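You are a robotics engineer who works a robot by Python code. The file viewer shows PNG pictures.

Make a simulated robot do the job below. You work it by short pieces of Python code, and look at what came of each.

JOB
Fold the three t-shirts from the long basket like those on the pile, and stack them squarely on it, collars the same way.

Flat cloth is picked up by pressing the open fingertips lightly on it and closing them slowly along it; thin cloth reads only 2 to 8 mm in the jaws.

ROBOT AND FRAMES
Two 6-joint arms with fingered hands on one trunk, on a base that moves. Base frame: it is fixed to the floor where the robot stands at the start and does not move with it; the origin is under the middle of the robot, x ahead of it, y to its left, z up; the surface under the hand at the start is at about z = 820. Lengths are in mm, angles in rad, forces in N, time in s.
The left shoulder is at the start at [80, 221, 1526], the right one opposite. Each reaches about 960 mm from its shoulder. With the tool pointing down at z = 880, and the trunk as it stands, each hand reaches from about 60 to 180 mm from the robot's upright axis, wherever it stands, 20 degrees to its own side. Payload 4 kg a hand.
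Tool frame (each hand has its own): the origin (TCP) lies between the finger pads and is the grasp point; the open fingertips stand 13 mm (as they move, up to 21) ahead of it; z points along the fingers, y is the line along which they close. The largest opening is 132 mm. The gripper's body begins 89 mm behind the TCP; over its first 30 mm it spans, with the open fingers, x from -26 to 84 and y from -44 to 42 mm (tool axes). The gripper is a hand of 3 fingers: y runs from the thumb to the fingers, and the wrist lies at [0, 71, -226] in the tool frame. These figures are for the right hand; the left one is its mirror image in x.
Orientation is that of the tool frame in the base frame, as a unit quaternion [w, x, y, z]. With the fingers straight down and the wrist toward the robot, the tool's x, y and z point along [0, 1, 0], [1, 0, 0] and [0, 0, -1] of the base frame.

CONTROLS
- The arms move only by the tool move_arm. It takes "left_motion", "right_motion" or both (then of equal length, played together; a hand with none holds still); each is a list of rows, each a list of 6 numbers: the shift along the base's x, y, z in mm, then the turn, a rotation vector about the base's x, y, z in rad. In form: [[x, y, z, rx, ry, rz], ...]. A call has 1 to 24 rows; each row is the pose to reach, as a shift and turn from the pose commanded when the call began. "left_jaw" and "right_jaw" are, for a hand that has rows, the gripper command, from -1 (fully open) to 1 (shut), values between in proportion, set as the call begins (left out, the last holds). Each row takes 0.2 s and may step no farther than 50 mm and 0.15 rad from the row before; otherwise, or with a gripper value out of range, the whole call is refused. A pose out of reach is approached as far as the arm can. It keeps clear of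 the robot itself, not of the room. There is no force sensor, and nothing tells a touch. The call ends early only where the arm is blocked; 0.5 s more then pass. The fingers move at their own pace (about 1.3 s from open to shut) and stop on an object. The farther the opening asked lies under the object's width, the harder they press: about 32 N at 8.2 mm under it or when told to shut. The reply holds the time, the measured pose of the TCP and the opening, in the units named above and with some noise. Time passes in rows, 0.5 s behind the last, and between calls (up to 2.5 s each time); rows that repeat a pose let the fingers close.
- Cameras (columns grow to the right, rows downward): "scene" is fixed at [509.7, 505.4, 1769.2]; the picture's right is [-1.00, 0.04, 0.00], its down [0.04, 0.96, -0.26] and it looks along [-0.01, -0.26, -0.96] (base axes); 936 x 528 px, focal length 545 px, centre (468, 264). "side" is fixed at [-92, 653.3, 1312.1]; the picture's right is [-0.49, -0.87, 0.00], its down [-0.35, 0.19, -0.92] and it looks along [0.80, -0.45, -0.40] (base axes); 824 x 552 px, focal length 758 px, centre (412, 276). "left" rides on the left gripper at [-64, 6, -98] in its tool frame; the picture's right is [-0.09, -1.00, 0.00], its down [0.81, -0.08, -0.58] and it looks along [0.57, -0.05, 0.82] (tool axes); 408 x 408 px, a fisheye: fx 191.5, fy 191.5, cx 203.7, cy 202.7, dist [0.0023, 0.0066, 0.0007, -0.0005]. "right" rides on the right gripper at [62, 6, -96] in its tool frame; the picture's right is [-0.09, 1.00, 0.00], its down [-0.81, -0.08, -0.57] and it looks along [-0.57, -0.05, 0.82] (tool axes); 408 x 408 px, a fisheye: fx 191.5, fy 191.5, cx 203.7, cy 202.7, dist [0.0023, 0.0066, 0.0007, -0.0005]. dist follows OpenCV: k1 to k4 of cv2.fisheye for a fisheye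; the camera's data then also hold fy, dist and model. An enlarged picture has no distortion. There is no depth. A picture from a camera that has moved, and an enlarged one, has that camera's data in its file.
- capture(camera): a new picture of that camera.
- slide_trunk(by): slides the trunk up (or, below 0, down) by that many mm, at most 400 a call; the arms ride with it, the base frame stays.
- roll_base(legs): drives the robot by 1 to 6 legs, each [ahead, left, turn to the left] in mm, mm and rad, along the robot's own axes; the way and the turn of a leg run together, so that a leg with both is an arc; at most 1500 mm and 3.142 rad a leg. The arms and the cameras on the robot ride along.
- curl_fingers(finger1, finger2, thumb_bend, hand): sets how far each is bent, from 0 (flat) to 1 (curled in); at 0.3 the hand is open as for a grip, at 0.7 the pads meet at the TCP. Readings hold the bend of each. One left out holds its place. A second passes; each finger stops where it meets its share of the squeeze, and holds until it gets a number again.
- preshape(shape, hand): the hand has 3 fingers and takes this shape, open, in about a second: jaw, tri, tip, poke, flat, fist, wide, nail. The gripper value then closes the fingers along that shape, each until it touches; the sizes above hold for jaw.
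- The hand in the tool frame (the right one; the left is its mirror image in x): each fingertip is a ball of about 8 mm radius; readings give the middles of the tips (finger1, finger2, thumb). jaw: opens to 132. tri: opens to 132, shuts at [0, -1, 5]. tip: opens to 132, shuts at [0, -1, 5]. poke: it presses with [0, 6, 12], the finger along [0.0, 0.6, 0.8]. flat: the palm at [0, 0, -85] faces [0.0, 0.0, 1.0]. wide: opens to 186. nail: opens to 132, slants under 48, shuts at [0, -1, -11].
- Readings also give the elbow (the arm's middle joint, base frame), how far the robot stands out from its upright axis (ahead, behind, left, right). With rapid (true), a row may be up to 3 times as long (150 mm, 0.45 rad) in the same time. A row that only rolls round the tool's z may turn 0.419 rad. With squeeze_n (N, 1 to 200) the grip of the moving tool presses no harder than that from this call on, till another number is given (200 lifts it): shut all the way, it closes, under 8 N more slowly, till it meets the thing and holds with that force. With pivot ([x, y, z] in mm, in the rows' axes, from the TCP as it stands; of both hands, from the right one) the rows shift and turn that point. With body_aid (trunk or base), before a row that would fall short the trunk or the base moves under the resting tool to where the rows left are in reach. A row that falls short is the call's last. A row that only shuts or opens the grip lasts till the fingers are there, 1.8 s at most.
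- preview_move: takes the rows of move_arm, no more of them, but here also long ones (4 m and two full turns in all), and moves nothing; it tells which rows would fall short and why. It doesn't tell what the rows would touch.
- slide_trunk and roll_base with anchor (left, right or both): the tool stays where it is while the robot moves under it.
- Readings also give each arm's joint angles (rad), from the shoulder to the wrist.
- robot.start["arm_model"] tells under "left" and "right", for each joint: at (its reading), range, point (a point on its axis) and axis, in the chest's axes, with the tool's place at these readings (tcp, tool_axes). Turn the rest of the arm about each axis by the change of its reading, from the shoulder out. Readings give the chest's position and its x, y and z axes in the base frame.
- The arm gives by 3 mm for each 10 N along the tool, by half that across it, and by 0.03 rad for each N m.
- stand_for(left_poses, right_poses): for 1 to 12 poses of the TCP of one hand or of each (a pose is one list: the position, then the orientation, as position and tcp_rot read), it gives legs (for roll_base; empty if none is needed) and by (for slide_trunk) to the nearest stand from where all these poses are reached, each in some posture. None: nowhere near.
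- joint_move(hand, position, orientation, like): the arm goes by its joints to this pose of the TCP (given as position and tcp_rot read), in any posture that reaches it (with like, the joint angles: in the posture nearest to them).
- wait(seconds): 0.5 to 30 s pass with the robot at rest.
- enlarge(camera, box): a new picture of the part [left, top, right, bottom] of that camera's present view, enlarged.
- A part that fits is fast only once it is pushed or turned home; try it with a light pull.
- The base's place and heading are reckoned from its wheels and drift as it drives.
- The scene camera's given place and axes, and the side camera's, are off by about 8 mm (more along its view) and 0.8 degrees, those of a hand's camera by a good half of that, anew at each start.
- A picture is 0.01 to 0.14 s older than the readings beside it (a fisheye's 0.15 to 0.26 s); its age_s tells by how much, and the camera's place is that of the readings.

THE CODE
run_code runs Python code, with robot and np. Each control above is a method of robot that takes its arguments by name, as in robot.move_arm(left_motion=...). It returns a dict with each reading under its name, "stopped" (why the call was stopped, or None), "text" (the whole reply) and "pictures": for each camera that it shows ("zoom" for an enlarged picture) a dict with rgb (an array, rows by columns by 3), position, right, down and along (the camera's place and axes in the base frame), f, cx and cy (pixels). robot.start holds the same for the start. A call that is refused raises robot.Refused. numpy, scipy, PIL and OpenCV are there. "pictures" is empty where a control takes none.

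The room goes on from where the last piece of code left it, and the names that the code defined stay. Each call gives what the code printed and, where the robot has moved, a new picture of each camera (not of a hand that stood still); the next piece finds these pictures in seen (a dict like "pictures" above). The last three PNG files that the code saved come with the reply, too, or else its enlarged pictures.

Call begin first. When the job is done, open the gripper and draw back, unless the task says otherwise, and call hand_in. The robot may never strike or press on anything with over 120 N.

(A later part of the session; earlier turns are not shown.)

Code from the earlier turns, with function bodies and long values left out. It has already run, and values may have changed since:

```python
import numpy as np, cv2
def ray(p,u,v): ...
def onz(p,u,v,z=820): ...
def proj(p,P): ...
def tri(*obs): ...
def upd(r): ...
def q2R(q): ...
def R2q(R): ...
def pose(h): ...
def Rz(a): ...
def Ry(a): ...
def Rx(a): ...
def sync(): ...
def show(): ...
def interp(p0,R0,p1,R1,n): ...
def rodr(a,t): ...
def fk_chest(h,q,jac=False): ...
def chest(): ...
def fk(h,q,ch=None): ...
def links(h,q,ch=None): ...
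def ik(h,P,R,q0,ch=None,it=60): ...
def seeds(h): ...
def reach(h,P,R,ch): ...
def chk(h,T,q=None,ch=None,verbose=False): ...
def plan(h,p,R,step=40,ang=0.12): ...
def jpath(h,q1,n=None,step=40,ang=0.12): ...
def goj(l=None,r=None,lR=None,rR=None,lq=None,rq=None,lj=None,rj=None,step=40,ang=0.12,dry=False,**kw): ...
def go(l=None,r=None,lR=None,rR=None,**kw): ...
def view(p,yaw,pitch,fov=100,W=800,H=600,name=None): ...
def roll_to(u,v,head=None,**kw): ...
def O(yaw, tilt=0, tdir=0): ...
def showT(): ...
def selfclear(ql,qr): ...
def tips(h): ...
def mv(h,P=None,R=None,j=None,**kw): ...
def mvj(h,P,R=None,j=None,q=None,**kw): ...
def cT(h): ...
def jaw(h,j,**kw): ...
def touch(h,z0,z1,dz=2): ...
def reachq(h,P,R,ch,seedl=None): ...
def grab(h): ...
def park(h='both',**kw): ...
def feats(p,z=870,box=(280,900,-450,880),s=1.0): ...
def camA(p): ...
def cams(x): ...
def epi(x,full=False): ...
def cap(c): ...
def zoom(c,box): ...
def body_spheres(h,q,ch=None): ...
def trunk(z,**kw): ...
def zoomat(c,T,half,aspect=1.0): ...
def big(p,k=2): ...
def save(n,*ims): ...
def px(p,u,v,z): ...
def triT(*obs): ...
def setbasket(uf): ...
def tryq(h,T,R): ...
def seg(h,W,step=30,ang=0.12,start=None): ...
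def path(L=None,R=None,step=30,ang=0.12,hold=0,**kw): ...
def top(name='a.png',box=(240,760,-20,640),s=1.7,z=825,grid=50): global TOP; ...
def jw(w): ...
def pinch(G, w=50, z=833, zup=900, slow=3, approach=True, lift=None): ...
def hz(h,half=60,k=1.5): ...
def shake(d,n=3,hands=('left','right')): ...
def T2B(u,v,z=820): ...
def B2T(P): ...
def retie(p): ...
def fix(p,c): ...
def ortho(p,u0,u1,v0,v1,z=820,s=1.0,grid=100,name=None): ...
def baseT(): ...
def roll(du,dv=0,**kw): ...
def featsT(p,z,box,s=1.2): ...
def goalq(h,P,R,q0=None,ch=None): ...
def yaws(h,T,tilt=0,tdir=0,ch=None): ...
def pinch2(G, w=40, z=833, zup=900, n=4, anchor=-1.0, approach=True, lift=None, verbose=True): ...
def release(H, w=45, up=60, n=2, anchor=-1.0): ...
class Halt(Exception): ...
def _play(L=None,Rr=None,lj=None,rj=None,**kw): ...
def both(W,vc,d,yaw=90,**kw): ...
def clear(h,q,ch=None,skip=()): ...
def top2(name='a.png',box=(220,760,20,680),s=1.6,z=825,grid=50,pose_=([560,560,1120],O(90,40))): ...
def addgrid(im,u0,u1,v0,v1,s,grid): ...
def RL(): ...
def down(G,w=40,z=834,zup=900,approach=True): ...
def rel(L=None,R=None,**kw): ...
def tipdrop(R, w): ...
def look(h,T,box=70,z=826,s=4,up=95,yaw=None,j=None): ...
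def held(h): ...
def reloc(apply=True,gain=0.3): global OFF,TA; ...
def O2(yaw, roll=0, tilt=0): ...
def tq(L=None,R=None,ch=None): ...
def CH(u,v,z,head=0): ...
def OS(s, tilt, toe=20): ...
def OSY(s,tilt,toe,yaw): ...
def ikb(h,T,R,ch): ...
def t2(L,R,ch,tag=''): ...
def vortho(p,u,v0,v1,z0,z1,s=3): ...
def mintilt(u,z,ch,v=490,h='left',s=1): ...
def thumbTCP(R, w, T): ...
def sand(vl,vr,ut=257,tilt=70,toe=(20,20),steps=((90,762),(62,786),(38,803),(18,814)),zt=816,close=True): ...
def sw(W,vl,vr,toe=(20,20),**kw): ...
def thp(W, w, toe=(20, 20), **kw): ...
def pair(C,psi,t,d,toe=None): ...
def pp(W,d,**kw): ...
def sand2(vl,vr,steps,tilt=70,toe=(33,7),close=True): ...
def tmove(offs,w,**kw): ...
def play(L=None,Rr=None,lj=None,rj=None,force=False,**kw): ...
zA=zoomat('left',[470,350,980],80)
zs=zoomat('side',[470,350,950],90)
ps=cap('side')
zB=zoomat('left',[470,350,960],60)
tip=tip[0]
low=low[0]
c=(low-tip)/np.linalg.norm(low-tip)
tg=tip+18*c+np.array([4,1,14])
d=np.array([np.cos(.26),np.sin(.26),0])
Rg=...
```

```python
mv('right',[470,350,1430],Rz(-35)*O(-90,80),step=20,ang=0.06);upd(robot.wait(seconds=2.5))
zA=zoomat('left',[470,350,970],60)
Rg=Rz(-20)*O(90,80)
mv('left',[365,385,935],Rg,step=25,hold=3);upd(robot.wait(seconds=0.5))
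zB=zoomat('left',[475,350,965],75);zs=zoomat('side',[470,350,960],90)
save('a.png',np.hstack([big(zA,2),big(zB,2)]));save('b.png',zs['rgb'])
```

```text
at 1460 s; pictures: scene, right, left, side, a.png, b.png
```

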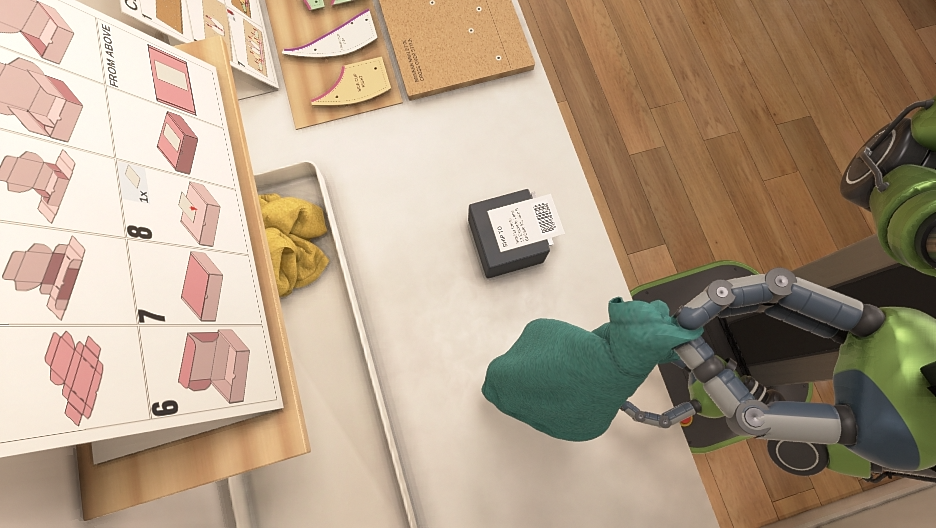

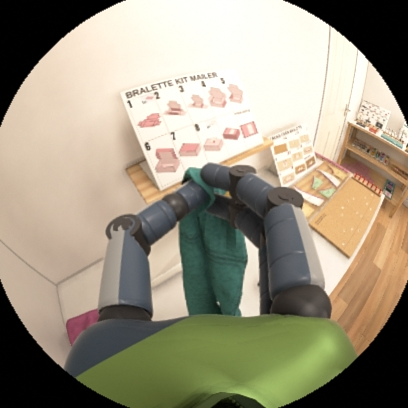

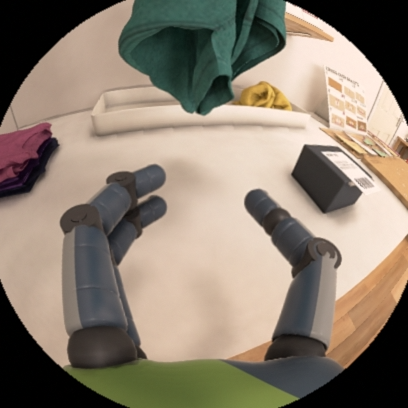

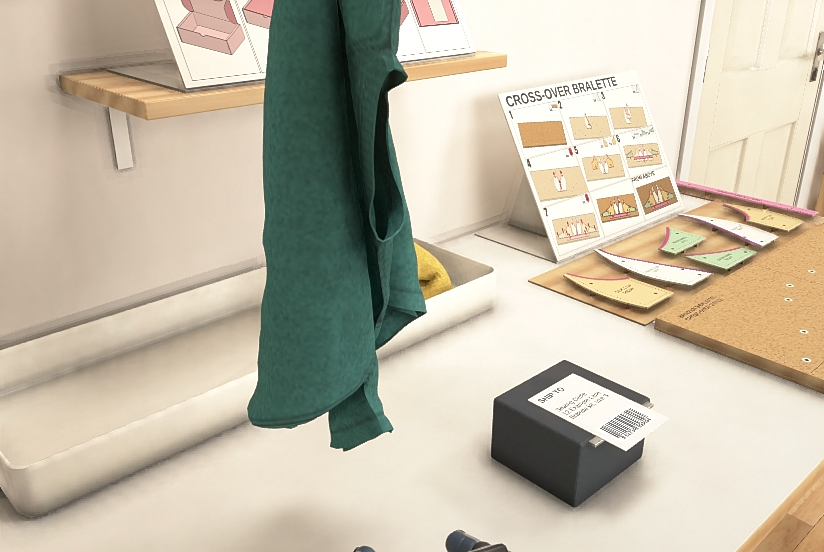

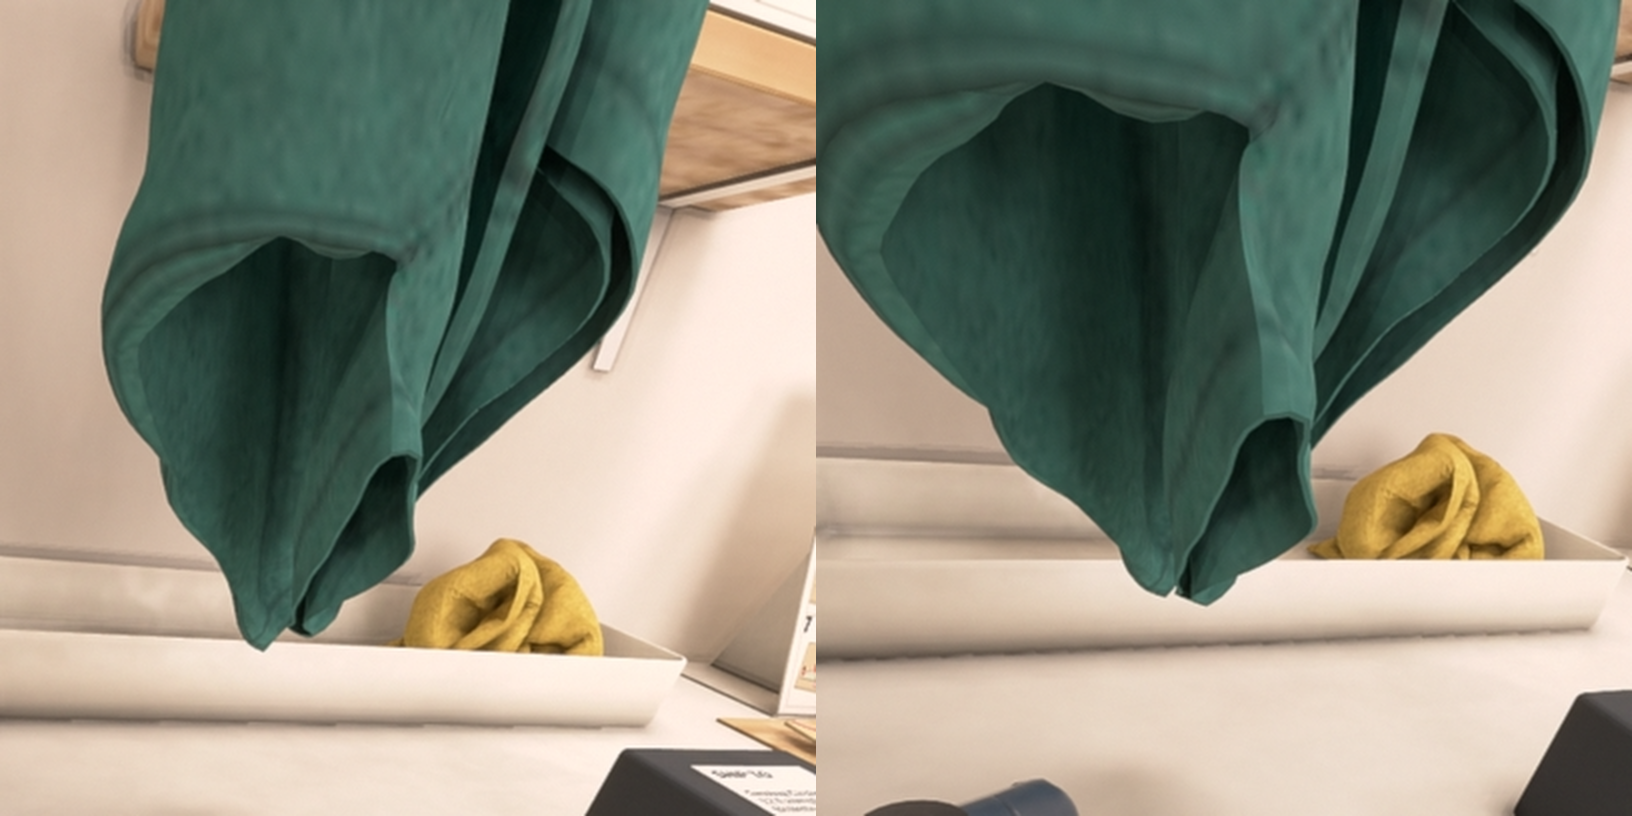

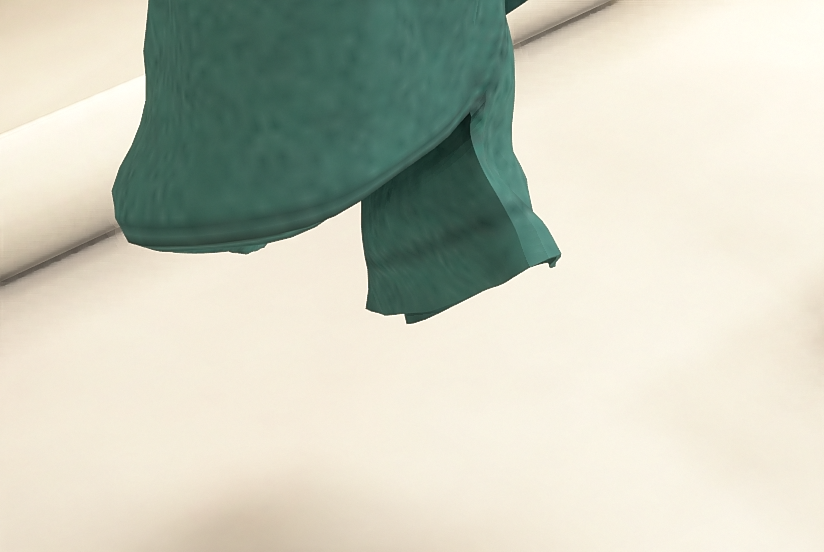

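```python
tip=triT((zA,291/2,627/2),(zB,(1176-816)/2,594/2),(zs,367,308));low=triT((zA,405/2,456/2),(zB,(1285-816)/2,415/2),(zs,545,260));print(tip,low)
tip=tip[0]+[3,-2,0];low=low[0]+[3,-1,0];c=(low-tip)/np.linalg.norm(low-tip);tg=tip+20*c+np.array([3,-5,14]);print(tg,c)
d=np.array([np.cos(.3),-np.sin(.3),0])
path(L=[(tg-d*70+[0,0,-15],Rg),(tg-d*30+[0,0,-12],Rg),(tg,Rg)],step=12,hold=3,lj=jw(50))
save('a.png',big(cap('left'),2));save('b.png',zoomat('side',tg,90)['rgb'])
```

```text
(array([484.2, 356.6, 945.5]), array([1.8, 1.8, 2.1])) (array([ 409.2,  364.1, 1001.2]), array([2.4, 2.2, 4. ]))
[474.21 351.41 971.38] [-0.8   0.09  0.59]
at 1463 s; pictures: scene, left, side, a.png, b.png
```

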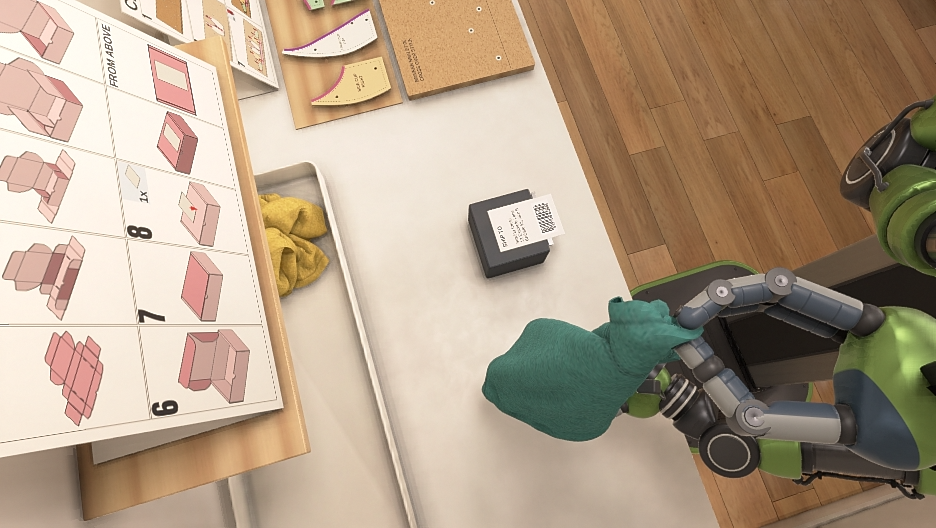

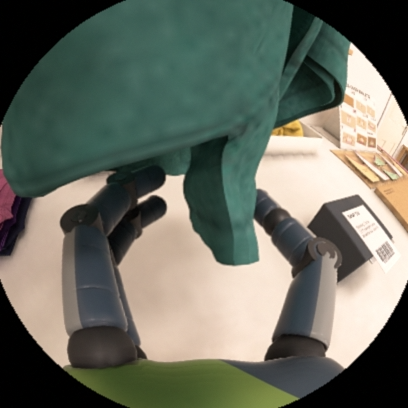

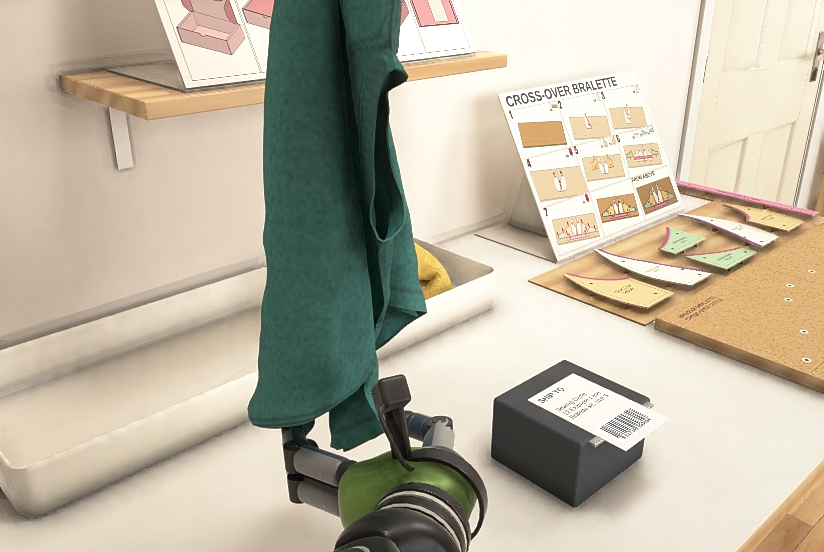

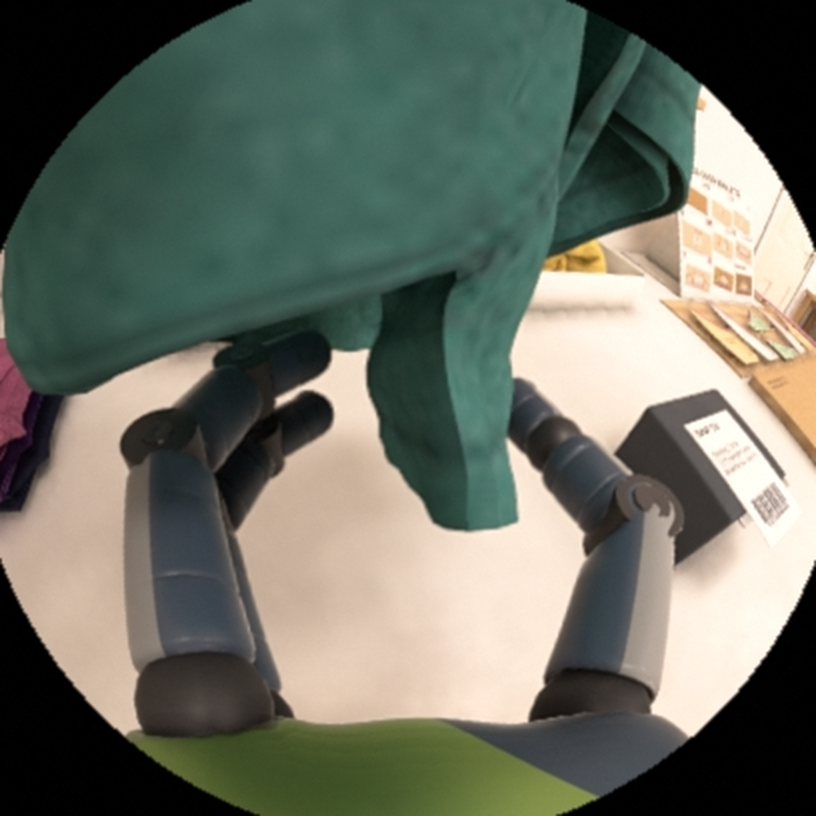

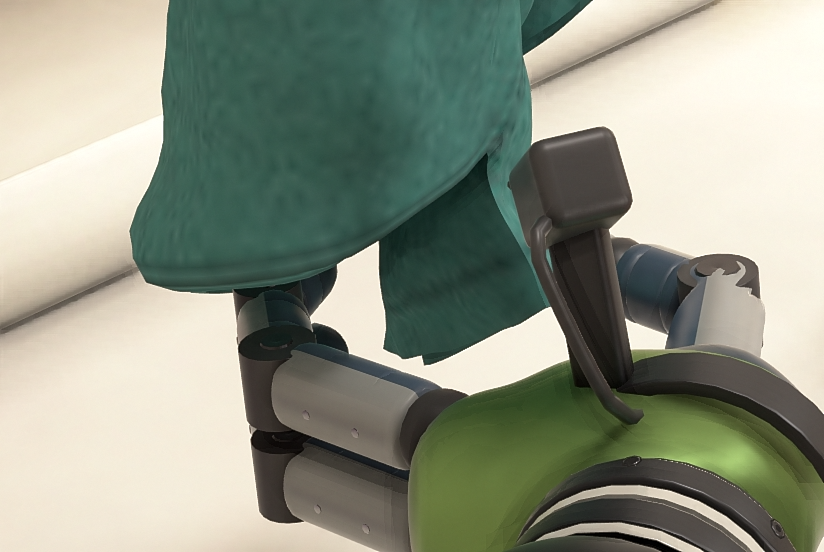

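```python
jaw('left',0.7);jaw('left',1);upd(robot.wait(seconds=0.5));print(held('left'))
Lp=[([440,430,1010],Rz(-25)*O(90,72)),([440,560,1130],Rz(-20)*O(90,65)),([460,625,1250],Rz(-10)*O(90,68)),([470,635,1340],O(90,76))]
Rp=[([470,335,1410],Rz(-25)*O(-90,80)),([470,260,1390],Rz(-10)*O(-90,79)),([470,215,1360],O(-90,77)),([470,200,1340],O(-90,76))]
path(L=Lp,R=Rp,step=25,hold=2)
upd(robot.wait(seconds=1));print(held('left'),held('right'))
```

```text
11.3
11.3 12.7
at 1473 s; pictures: scene, right, left, side
```

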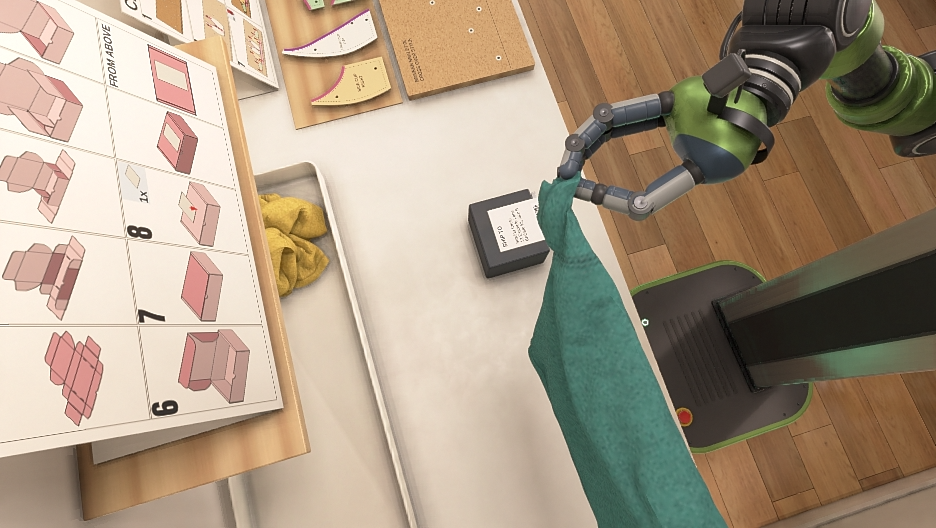

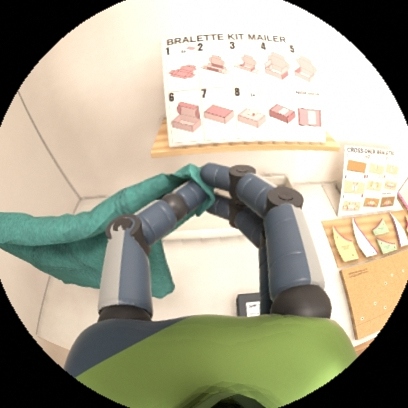

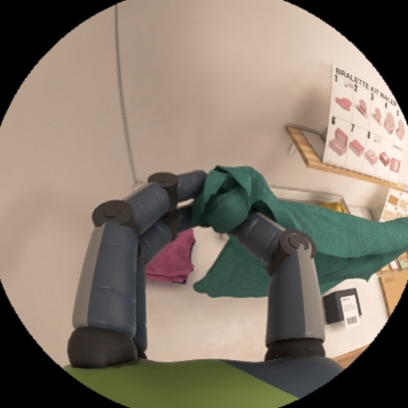

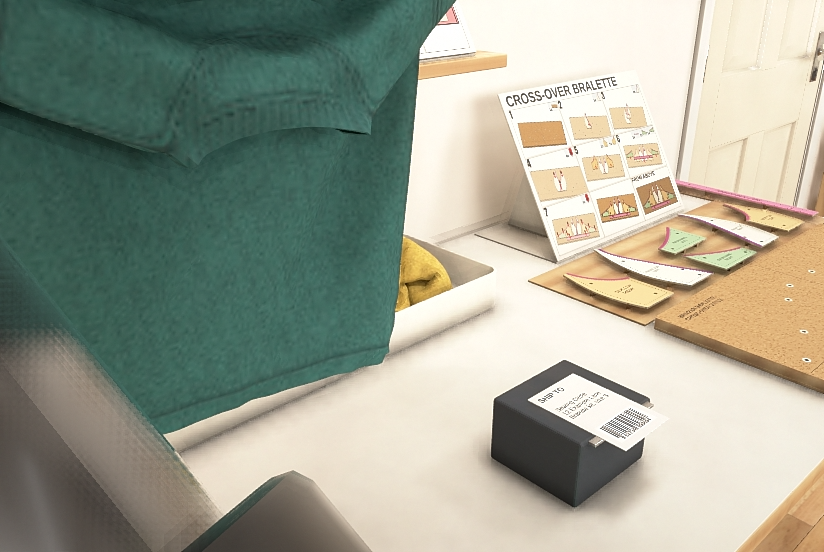

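```python
both([(470,1330,75)],412,445,step=15)
shake([0,0,-40],2);upd(robot.wait(seconds=1))
roll(150);showT()
both([(690,1270,68)],412,445,step=20,hold=4)
both([(690,1200,64),(650,1165,62),(560,1115,56),(500,1060,50)],412,445,step=[15,20,20,20],hold=1)
print(held('left'),held('right'))
top(box=(240,760,150,650),s=1.6)
```

```text
left T [617.7, 632.6, 1331.9] w 7.6 j [0.29, -0.11, 0.0, 2.38, 1.03, -1.29, 0.99]
right T [615.8, 187.9, 1330.9] w 3.6 j [0.23, -0.13, 0.0, 2.38, 1.0, -1.24, 1.01]
baseT [ 41.8 402.7] 0.229 chestz 1577.8 t 1480.0
Traceback (most recent call last):
  File "code56", line 3, in both
    return path(L=[([u,vc+d/2,z],O(yaw,t)) for u,z,t in W],R=[([u,vc-d/2,z],O(-yaw,t)) for u,z,t in W],**kw)
  File "code34", line 15, in path
    return play(T.get('left'),T.get('right'),**kw)
  File "code137", line 13, in play
    return _play0(L,Rr,lj,rj,force=force,**kw)
  File "code16", line 35, in play
    return _play(L,Rr,lj,rj,**kw)
Halt: preview (chunk 0): left hand would fall short: row 19, 20 (row 19: the arm would meet the robot's body; short by 10.0 mm and 0.017 rad; the last pose is in reach with the trunk moved by -150.0 mm; with body_aid the robot looks for a place from which the rows are in reach)
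left fingertips at the last pose, as now bent (base frame): [[341.0, 730.0,
at 1483 s; pictures: scene, right, left, side
```

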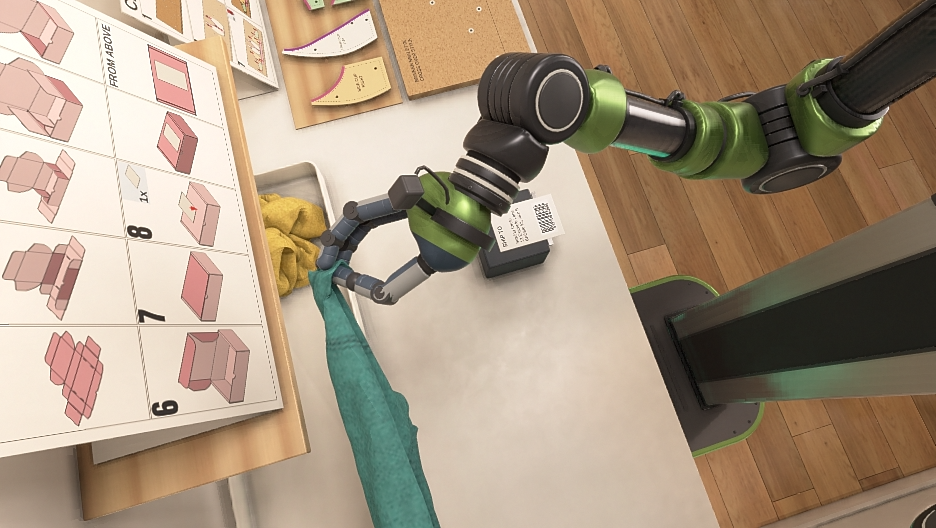

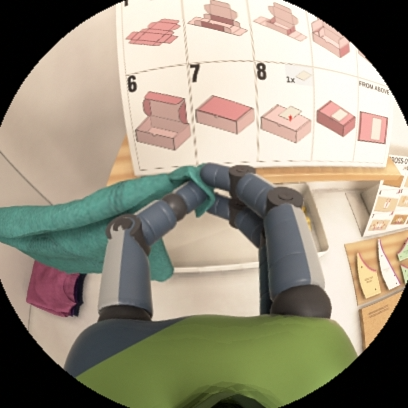

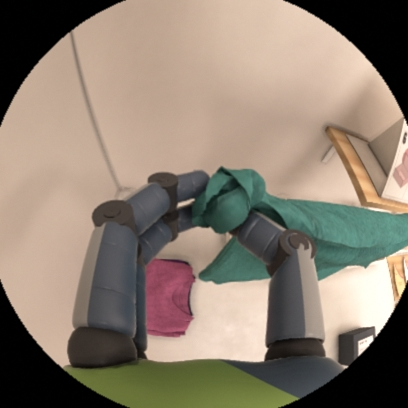

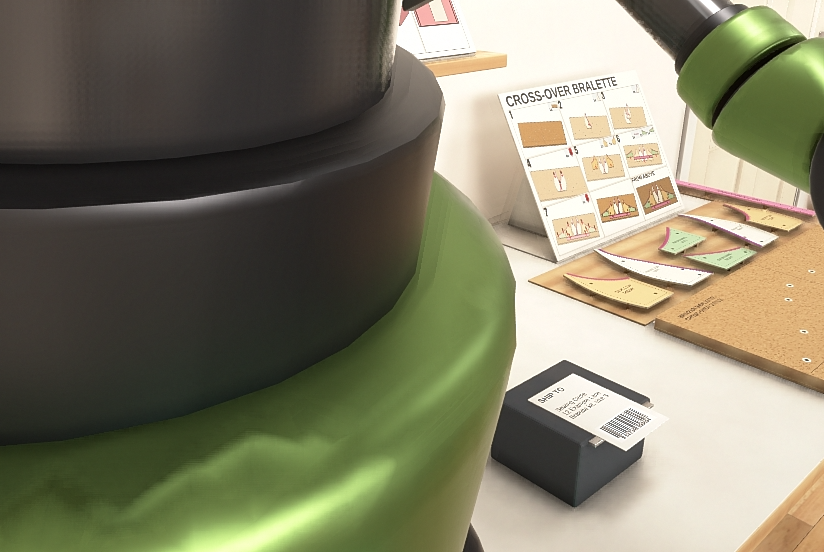

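```python
pl=cap('left');pr=cap('right');print(B2T(onz(pl,199,280,910)).round(),B2T(onz(pr,168,279,910)).round())
both([(675,1260,68)],408,445,step=15,hold=3)
both([(675,1200,64),(640,1165,62),(560,1115,56)],408,445,step=[15,20,20],hold=1)
roll(-200,anchor='both');showT()
top(box=(240,760,150,650),s=1.6)
```

```text
[701. 614. 910.] [696. 306. 910.]
left T [561.1, 629.2, 1112.6] w 7.5 j [0.18, 0.19, 0.0, 1.56, 0.97, -1.12, 0.87]
right T [560.7, 183.4, 1113.6] w 3.6 j [0.15, 0.19, 0.0, 1.57, 0.96, -1.11, 0.88]
baseT [-156.2  408.5] 0.227 chestz 1577.3 t 1494.0
at 1494 s; pictures: scene, right, left, side, a.png
```

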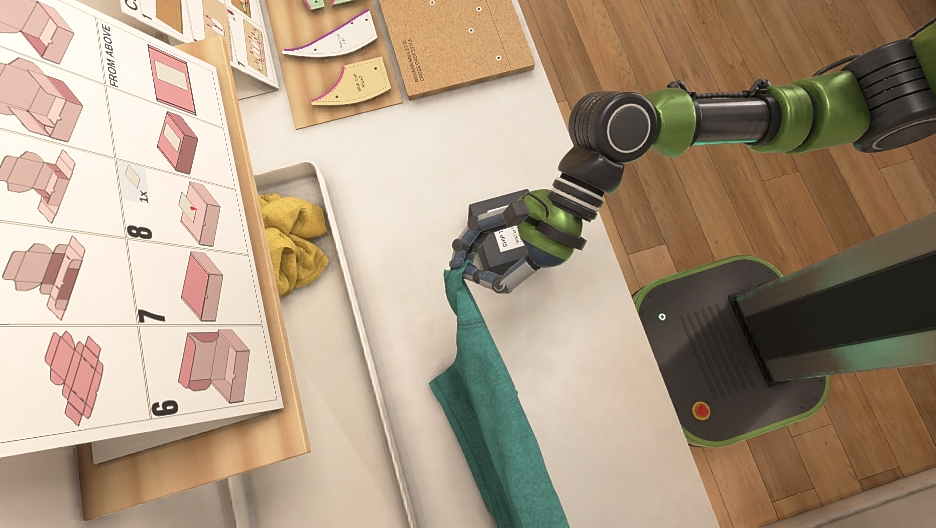

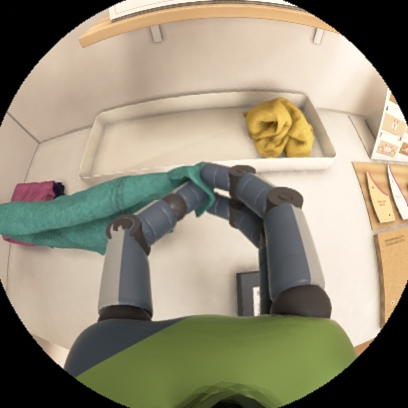

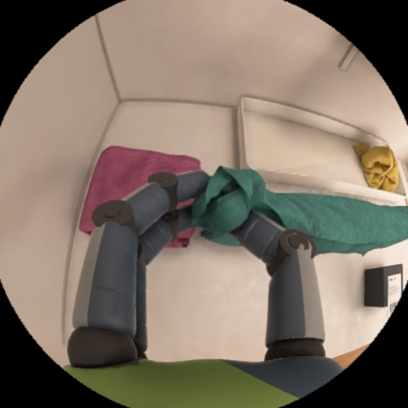

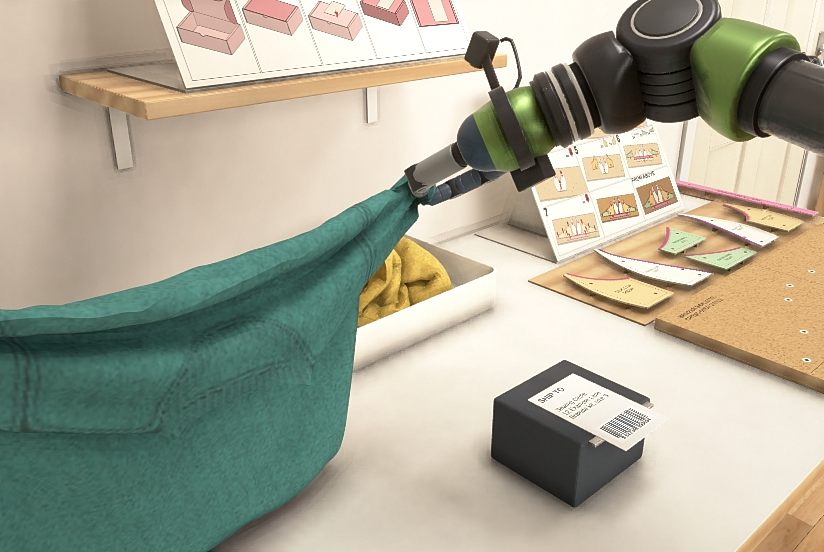

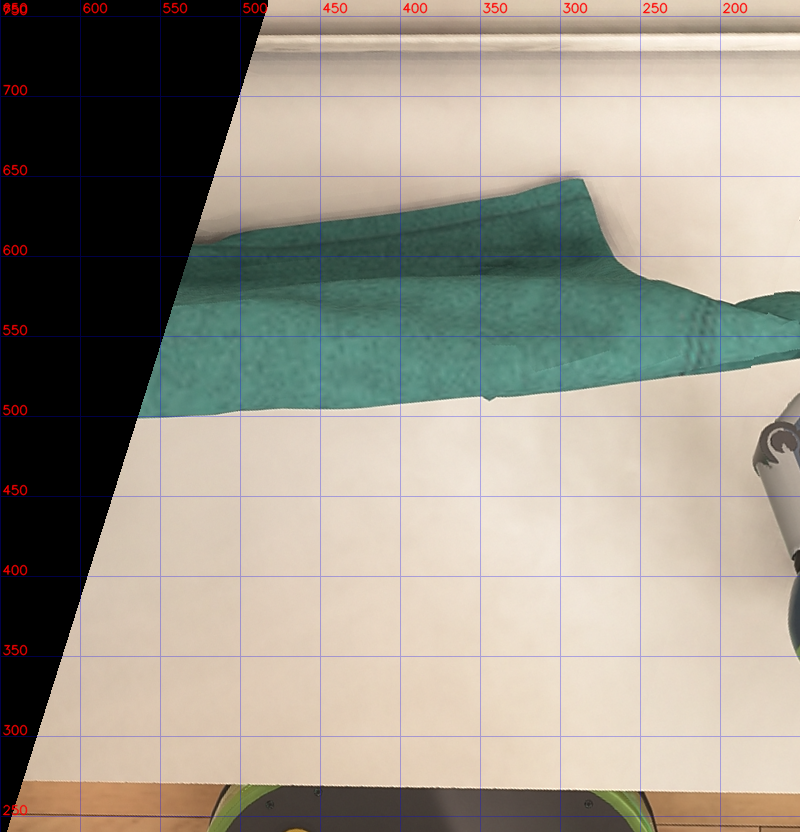

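```python
both([(460,1050,48),(340,970,38),(240,915,28)],408,445,step=20,hold=1)
both([(235,860,20)],408,445,step=15,hold=1)
print(held('left'),held('right'))
top(box=(160,760,120,680),s=1.5)
```

```text
10.1 12.7
at 1502 s; pictures: scene, right, left, side, a.png
```

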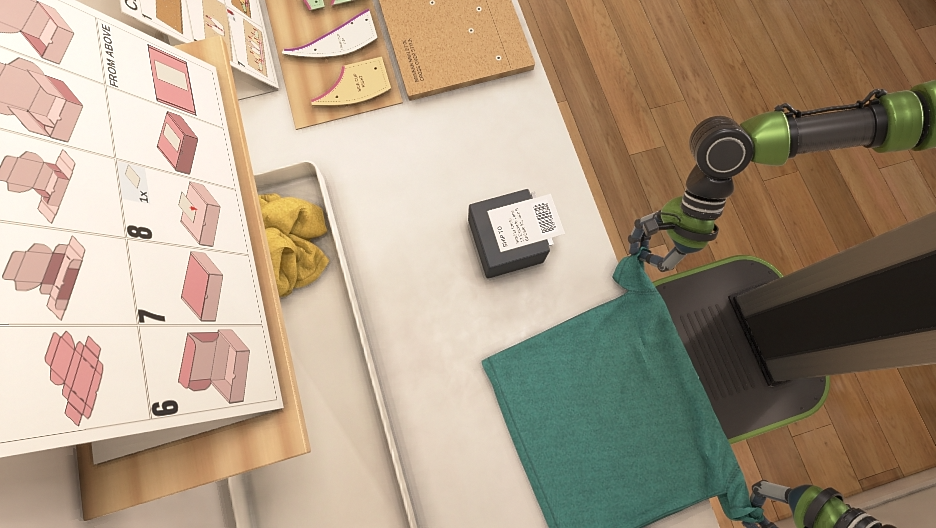

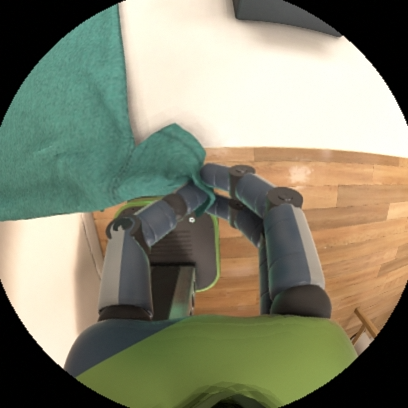

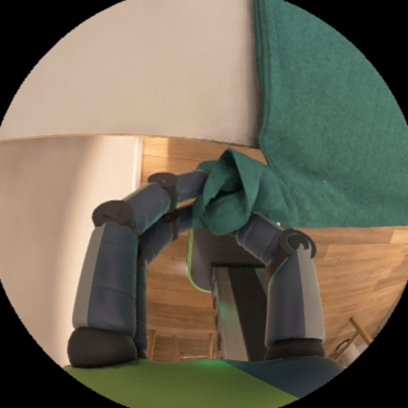

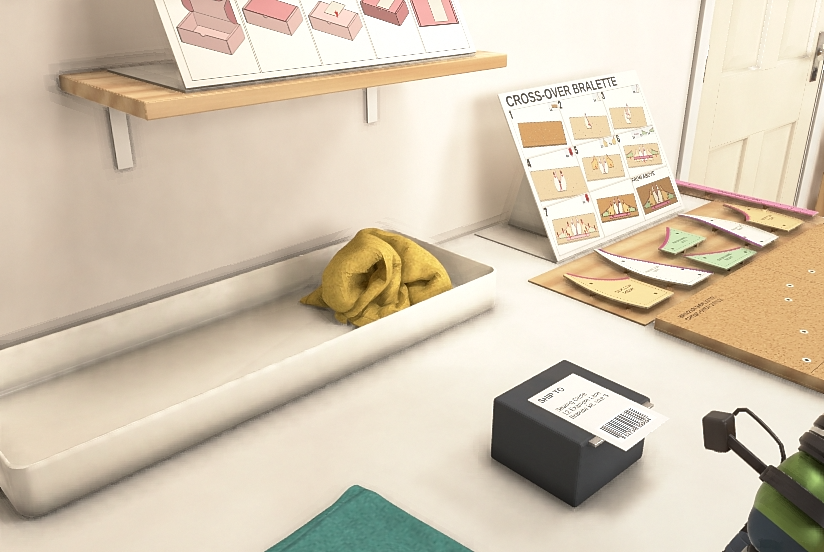

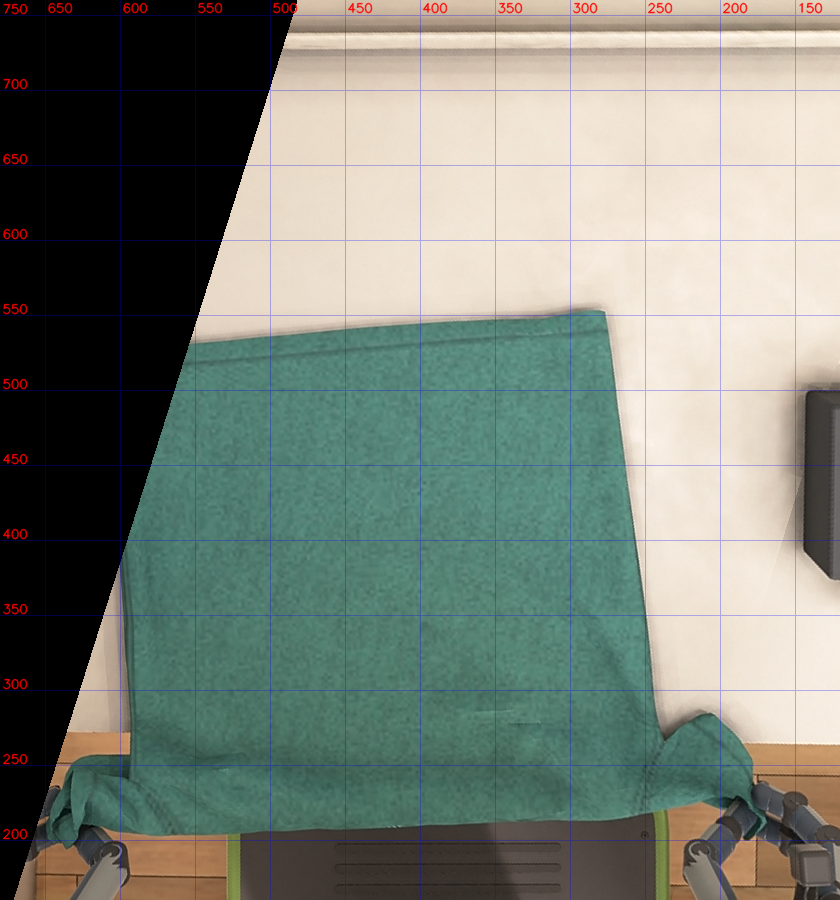

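```python
path(L=[([280,628,852],O(90,15))],R=[([238,186,852],O(-90,15))],step=10)
path(L=[([355,628,850],O(90,12))],R=[([315,186,850],O(-90,12))],step=10,hold=1)
top(box=(160,760,120,680),s=1.5)
```

```text
at 1506 s; pictures: scene, right, left, side, a.png
```

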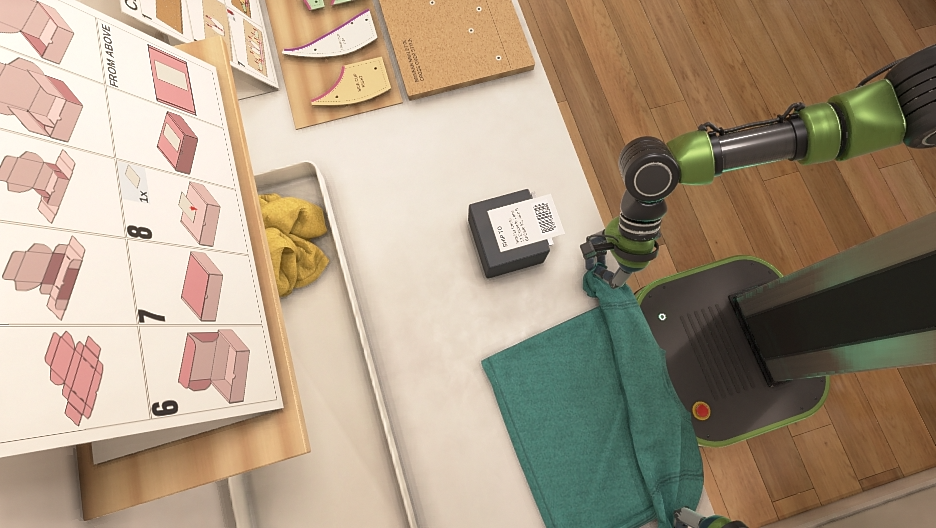

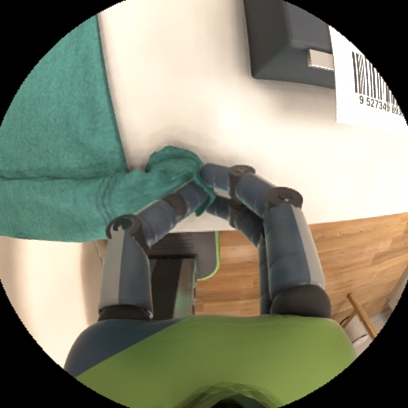

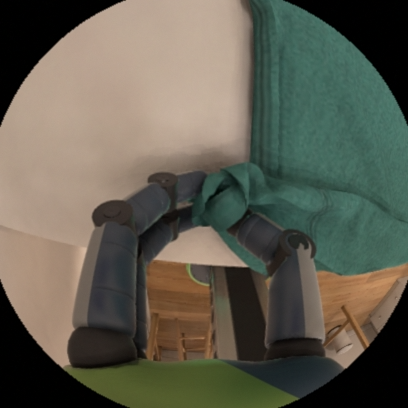

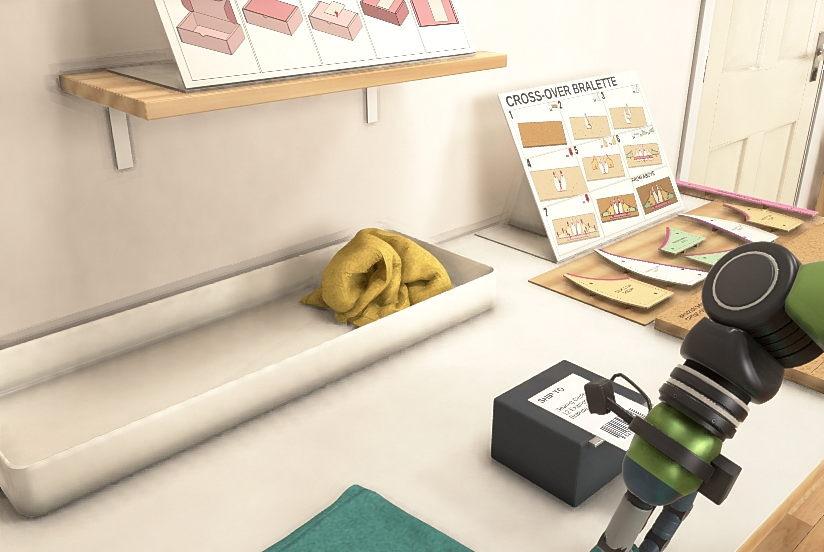

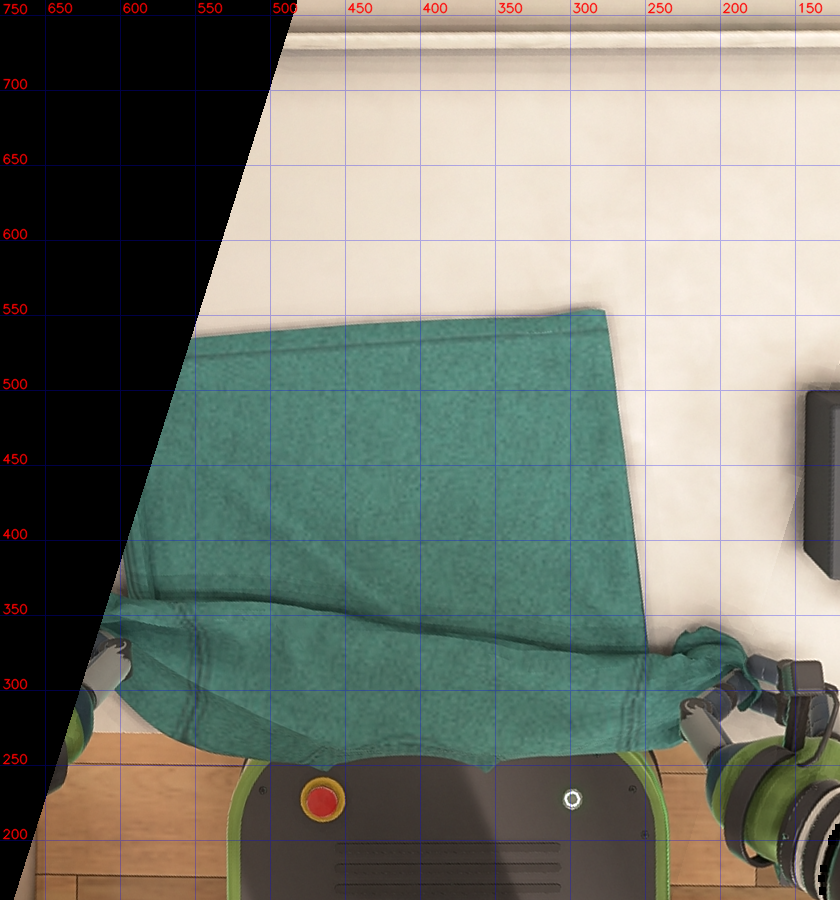

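```python
path(L=[([262,628,846],O(90,12))],R=[([250,186,846],O(-90,12))],step=10,hold=1)
top('b.png',box=(160,760,120,680),s=1.2)
release(['right'],w=44,up=5,anchor=-0.6)
path(R=[([262,150,915],O(-90,15)),([400,260,950],O(-90,10))],step=25)
top(box=(160,760,120,680),s=1.5)
```

```text
at 1519 s; pictures: scene, right, left, side, b.png, a.png
```

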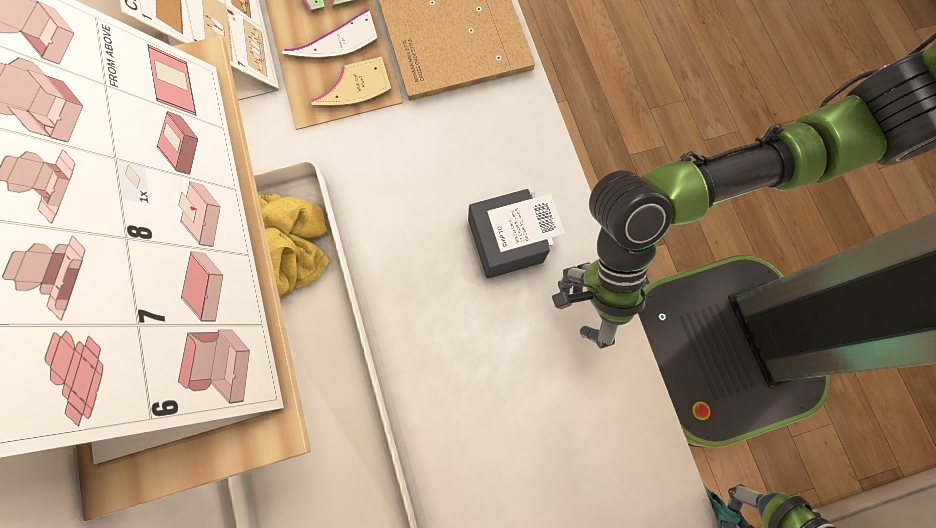

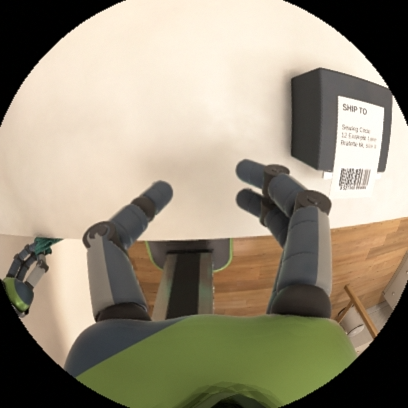

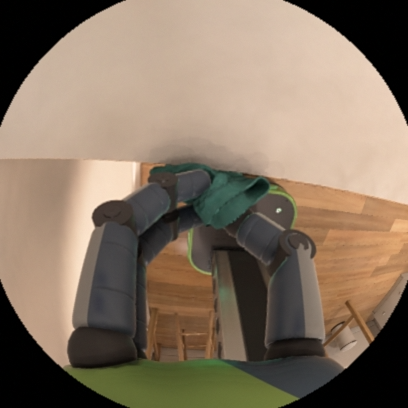

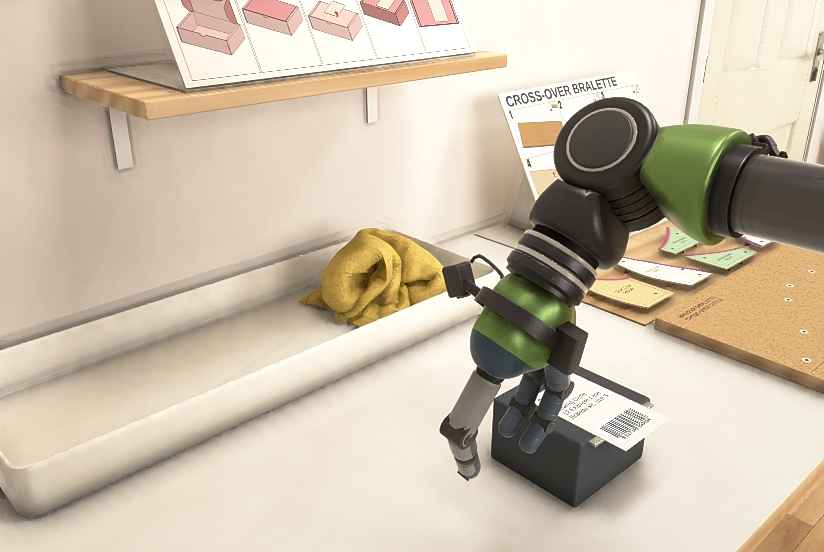

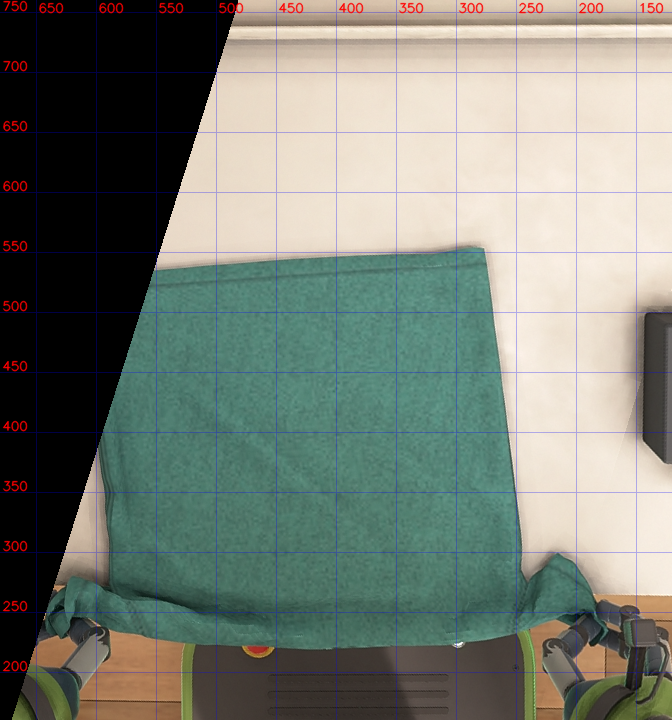

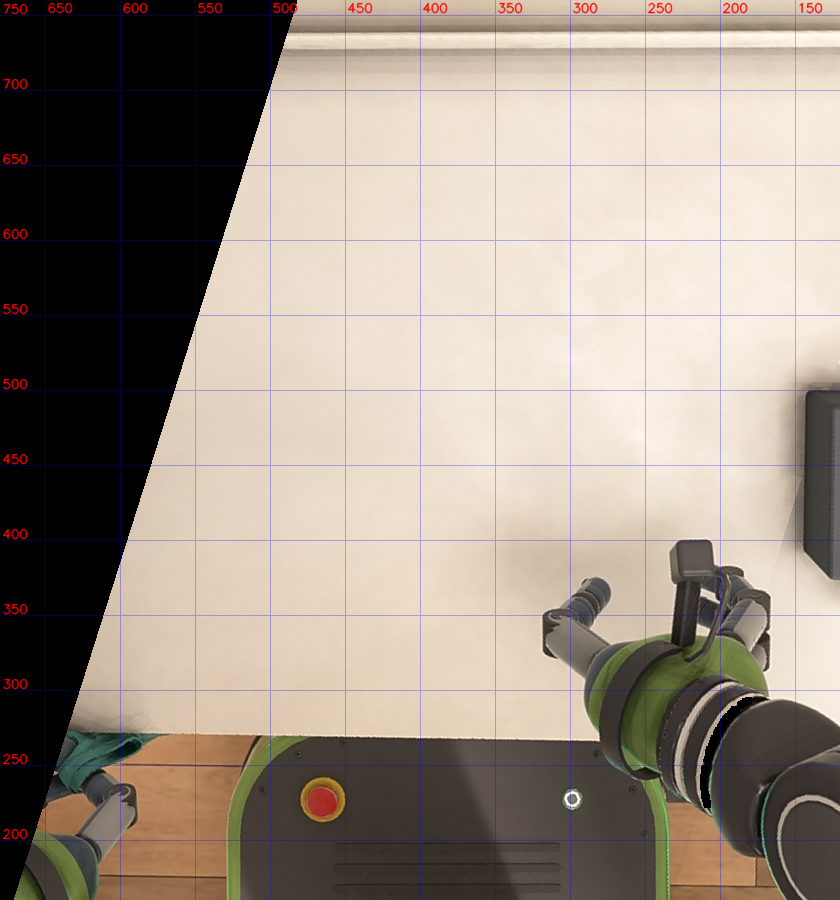

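```python
print(held('left'))
path(R=[([330,170,1000],O(-90,35))],step=40)
path(L=[([245,600,1000],O(90,40)),([330,540,1250],O(90,65)),([400,480,1420],O(90,80))],step=25,hold=1)
roll(60)
shake([0,0,-40],2,hands=('left',));upd(robot.wait(seconds=1.5));print(held('left'));showT()
mvj('right',[300,290,950],Rz(30)*O(-90,75),j=jw(50));upd(robot.wait(seconds=0.5))
zA=zoomat('right',[460,480,980],80)
save('a.png',big(zA,2))
```

```text
10.1
10.1
left T [459.9, 480.2, 1423.0] w 6.8 j [-0.28, -0.01, 0.0, 2.55, 0.46, -1.15, 1.43]
right T [391.8, 170.3, 1000.9] w 43.7 j [0.29, -0.25, 0.0, 1.88, 0.86, -1.38, 0.98]
baseT [-94.9 404.9] 0.229 chestz 1577.2 t 1534.7
at 1538 s; pictures: scene, right, left, side, a.png
```

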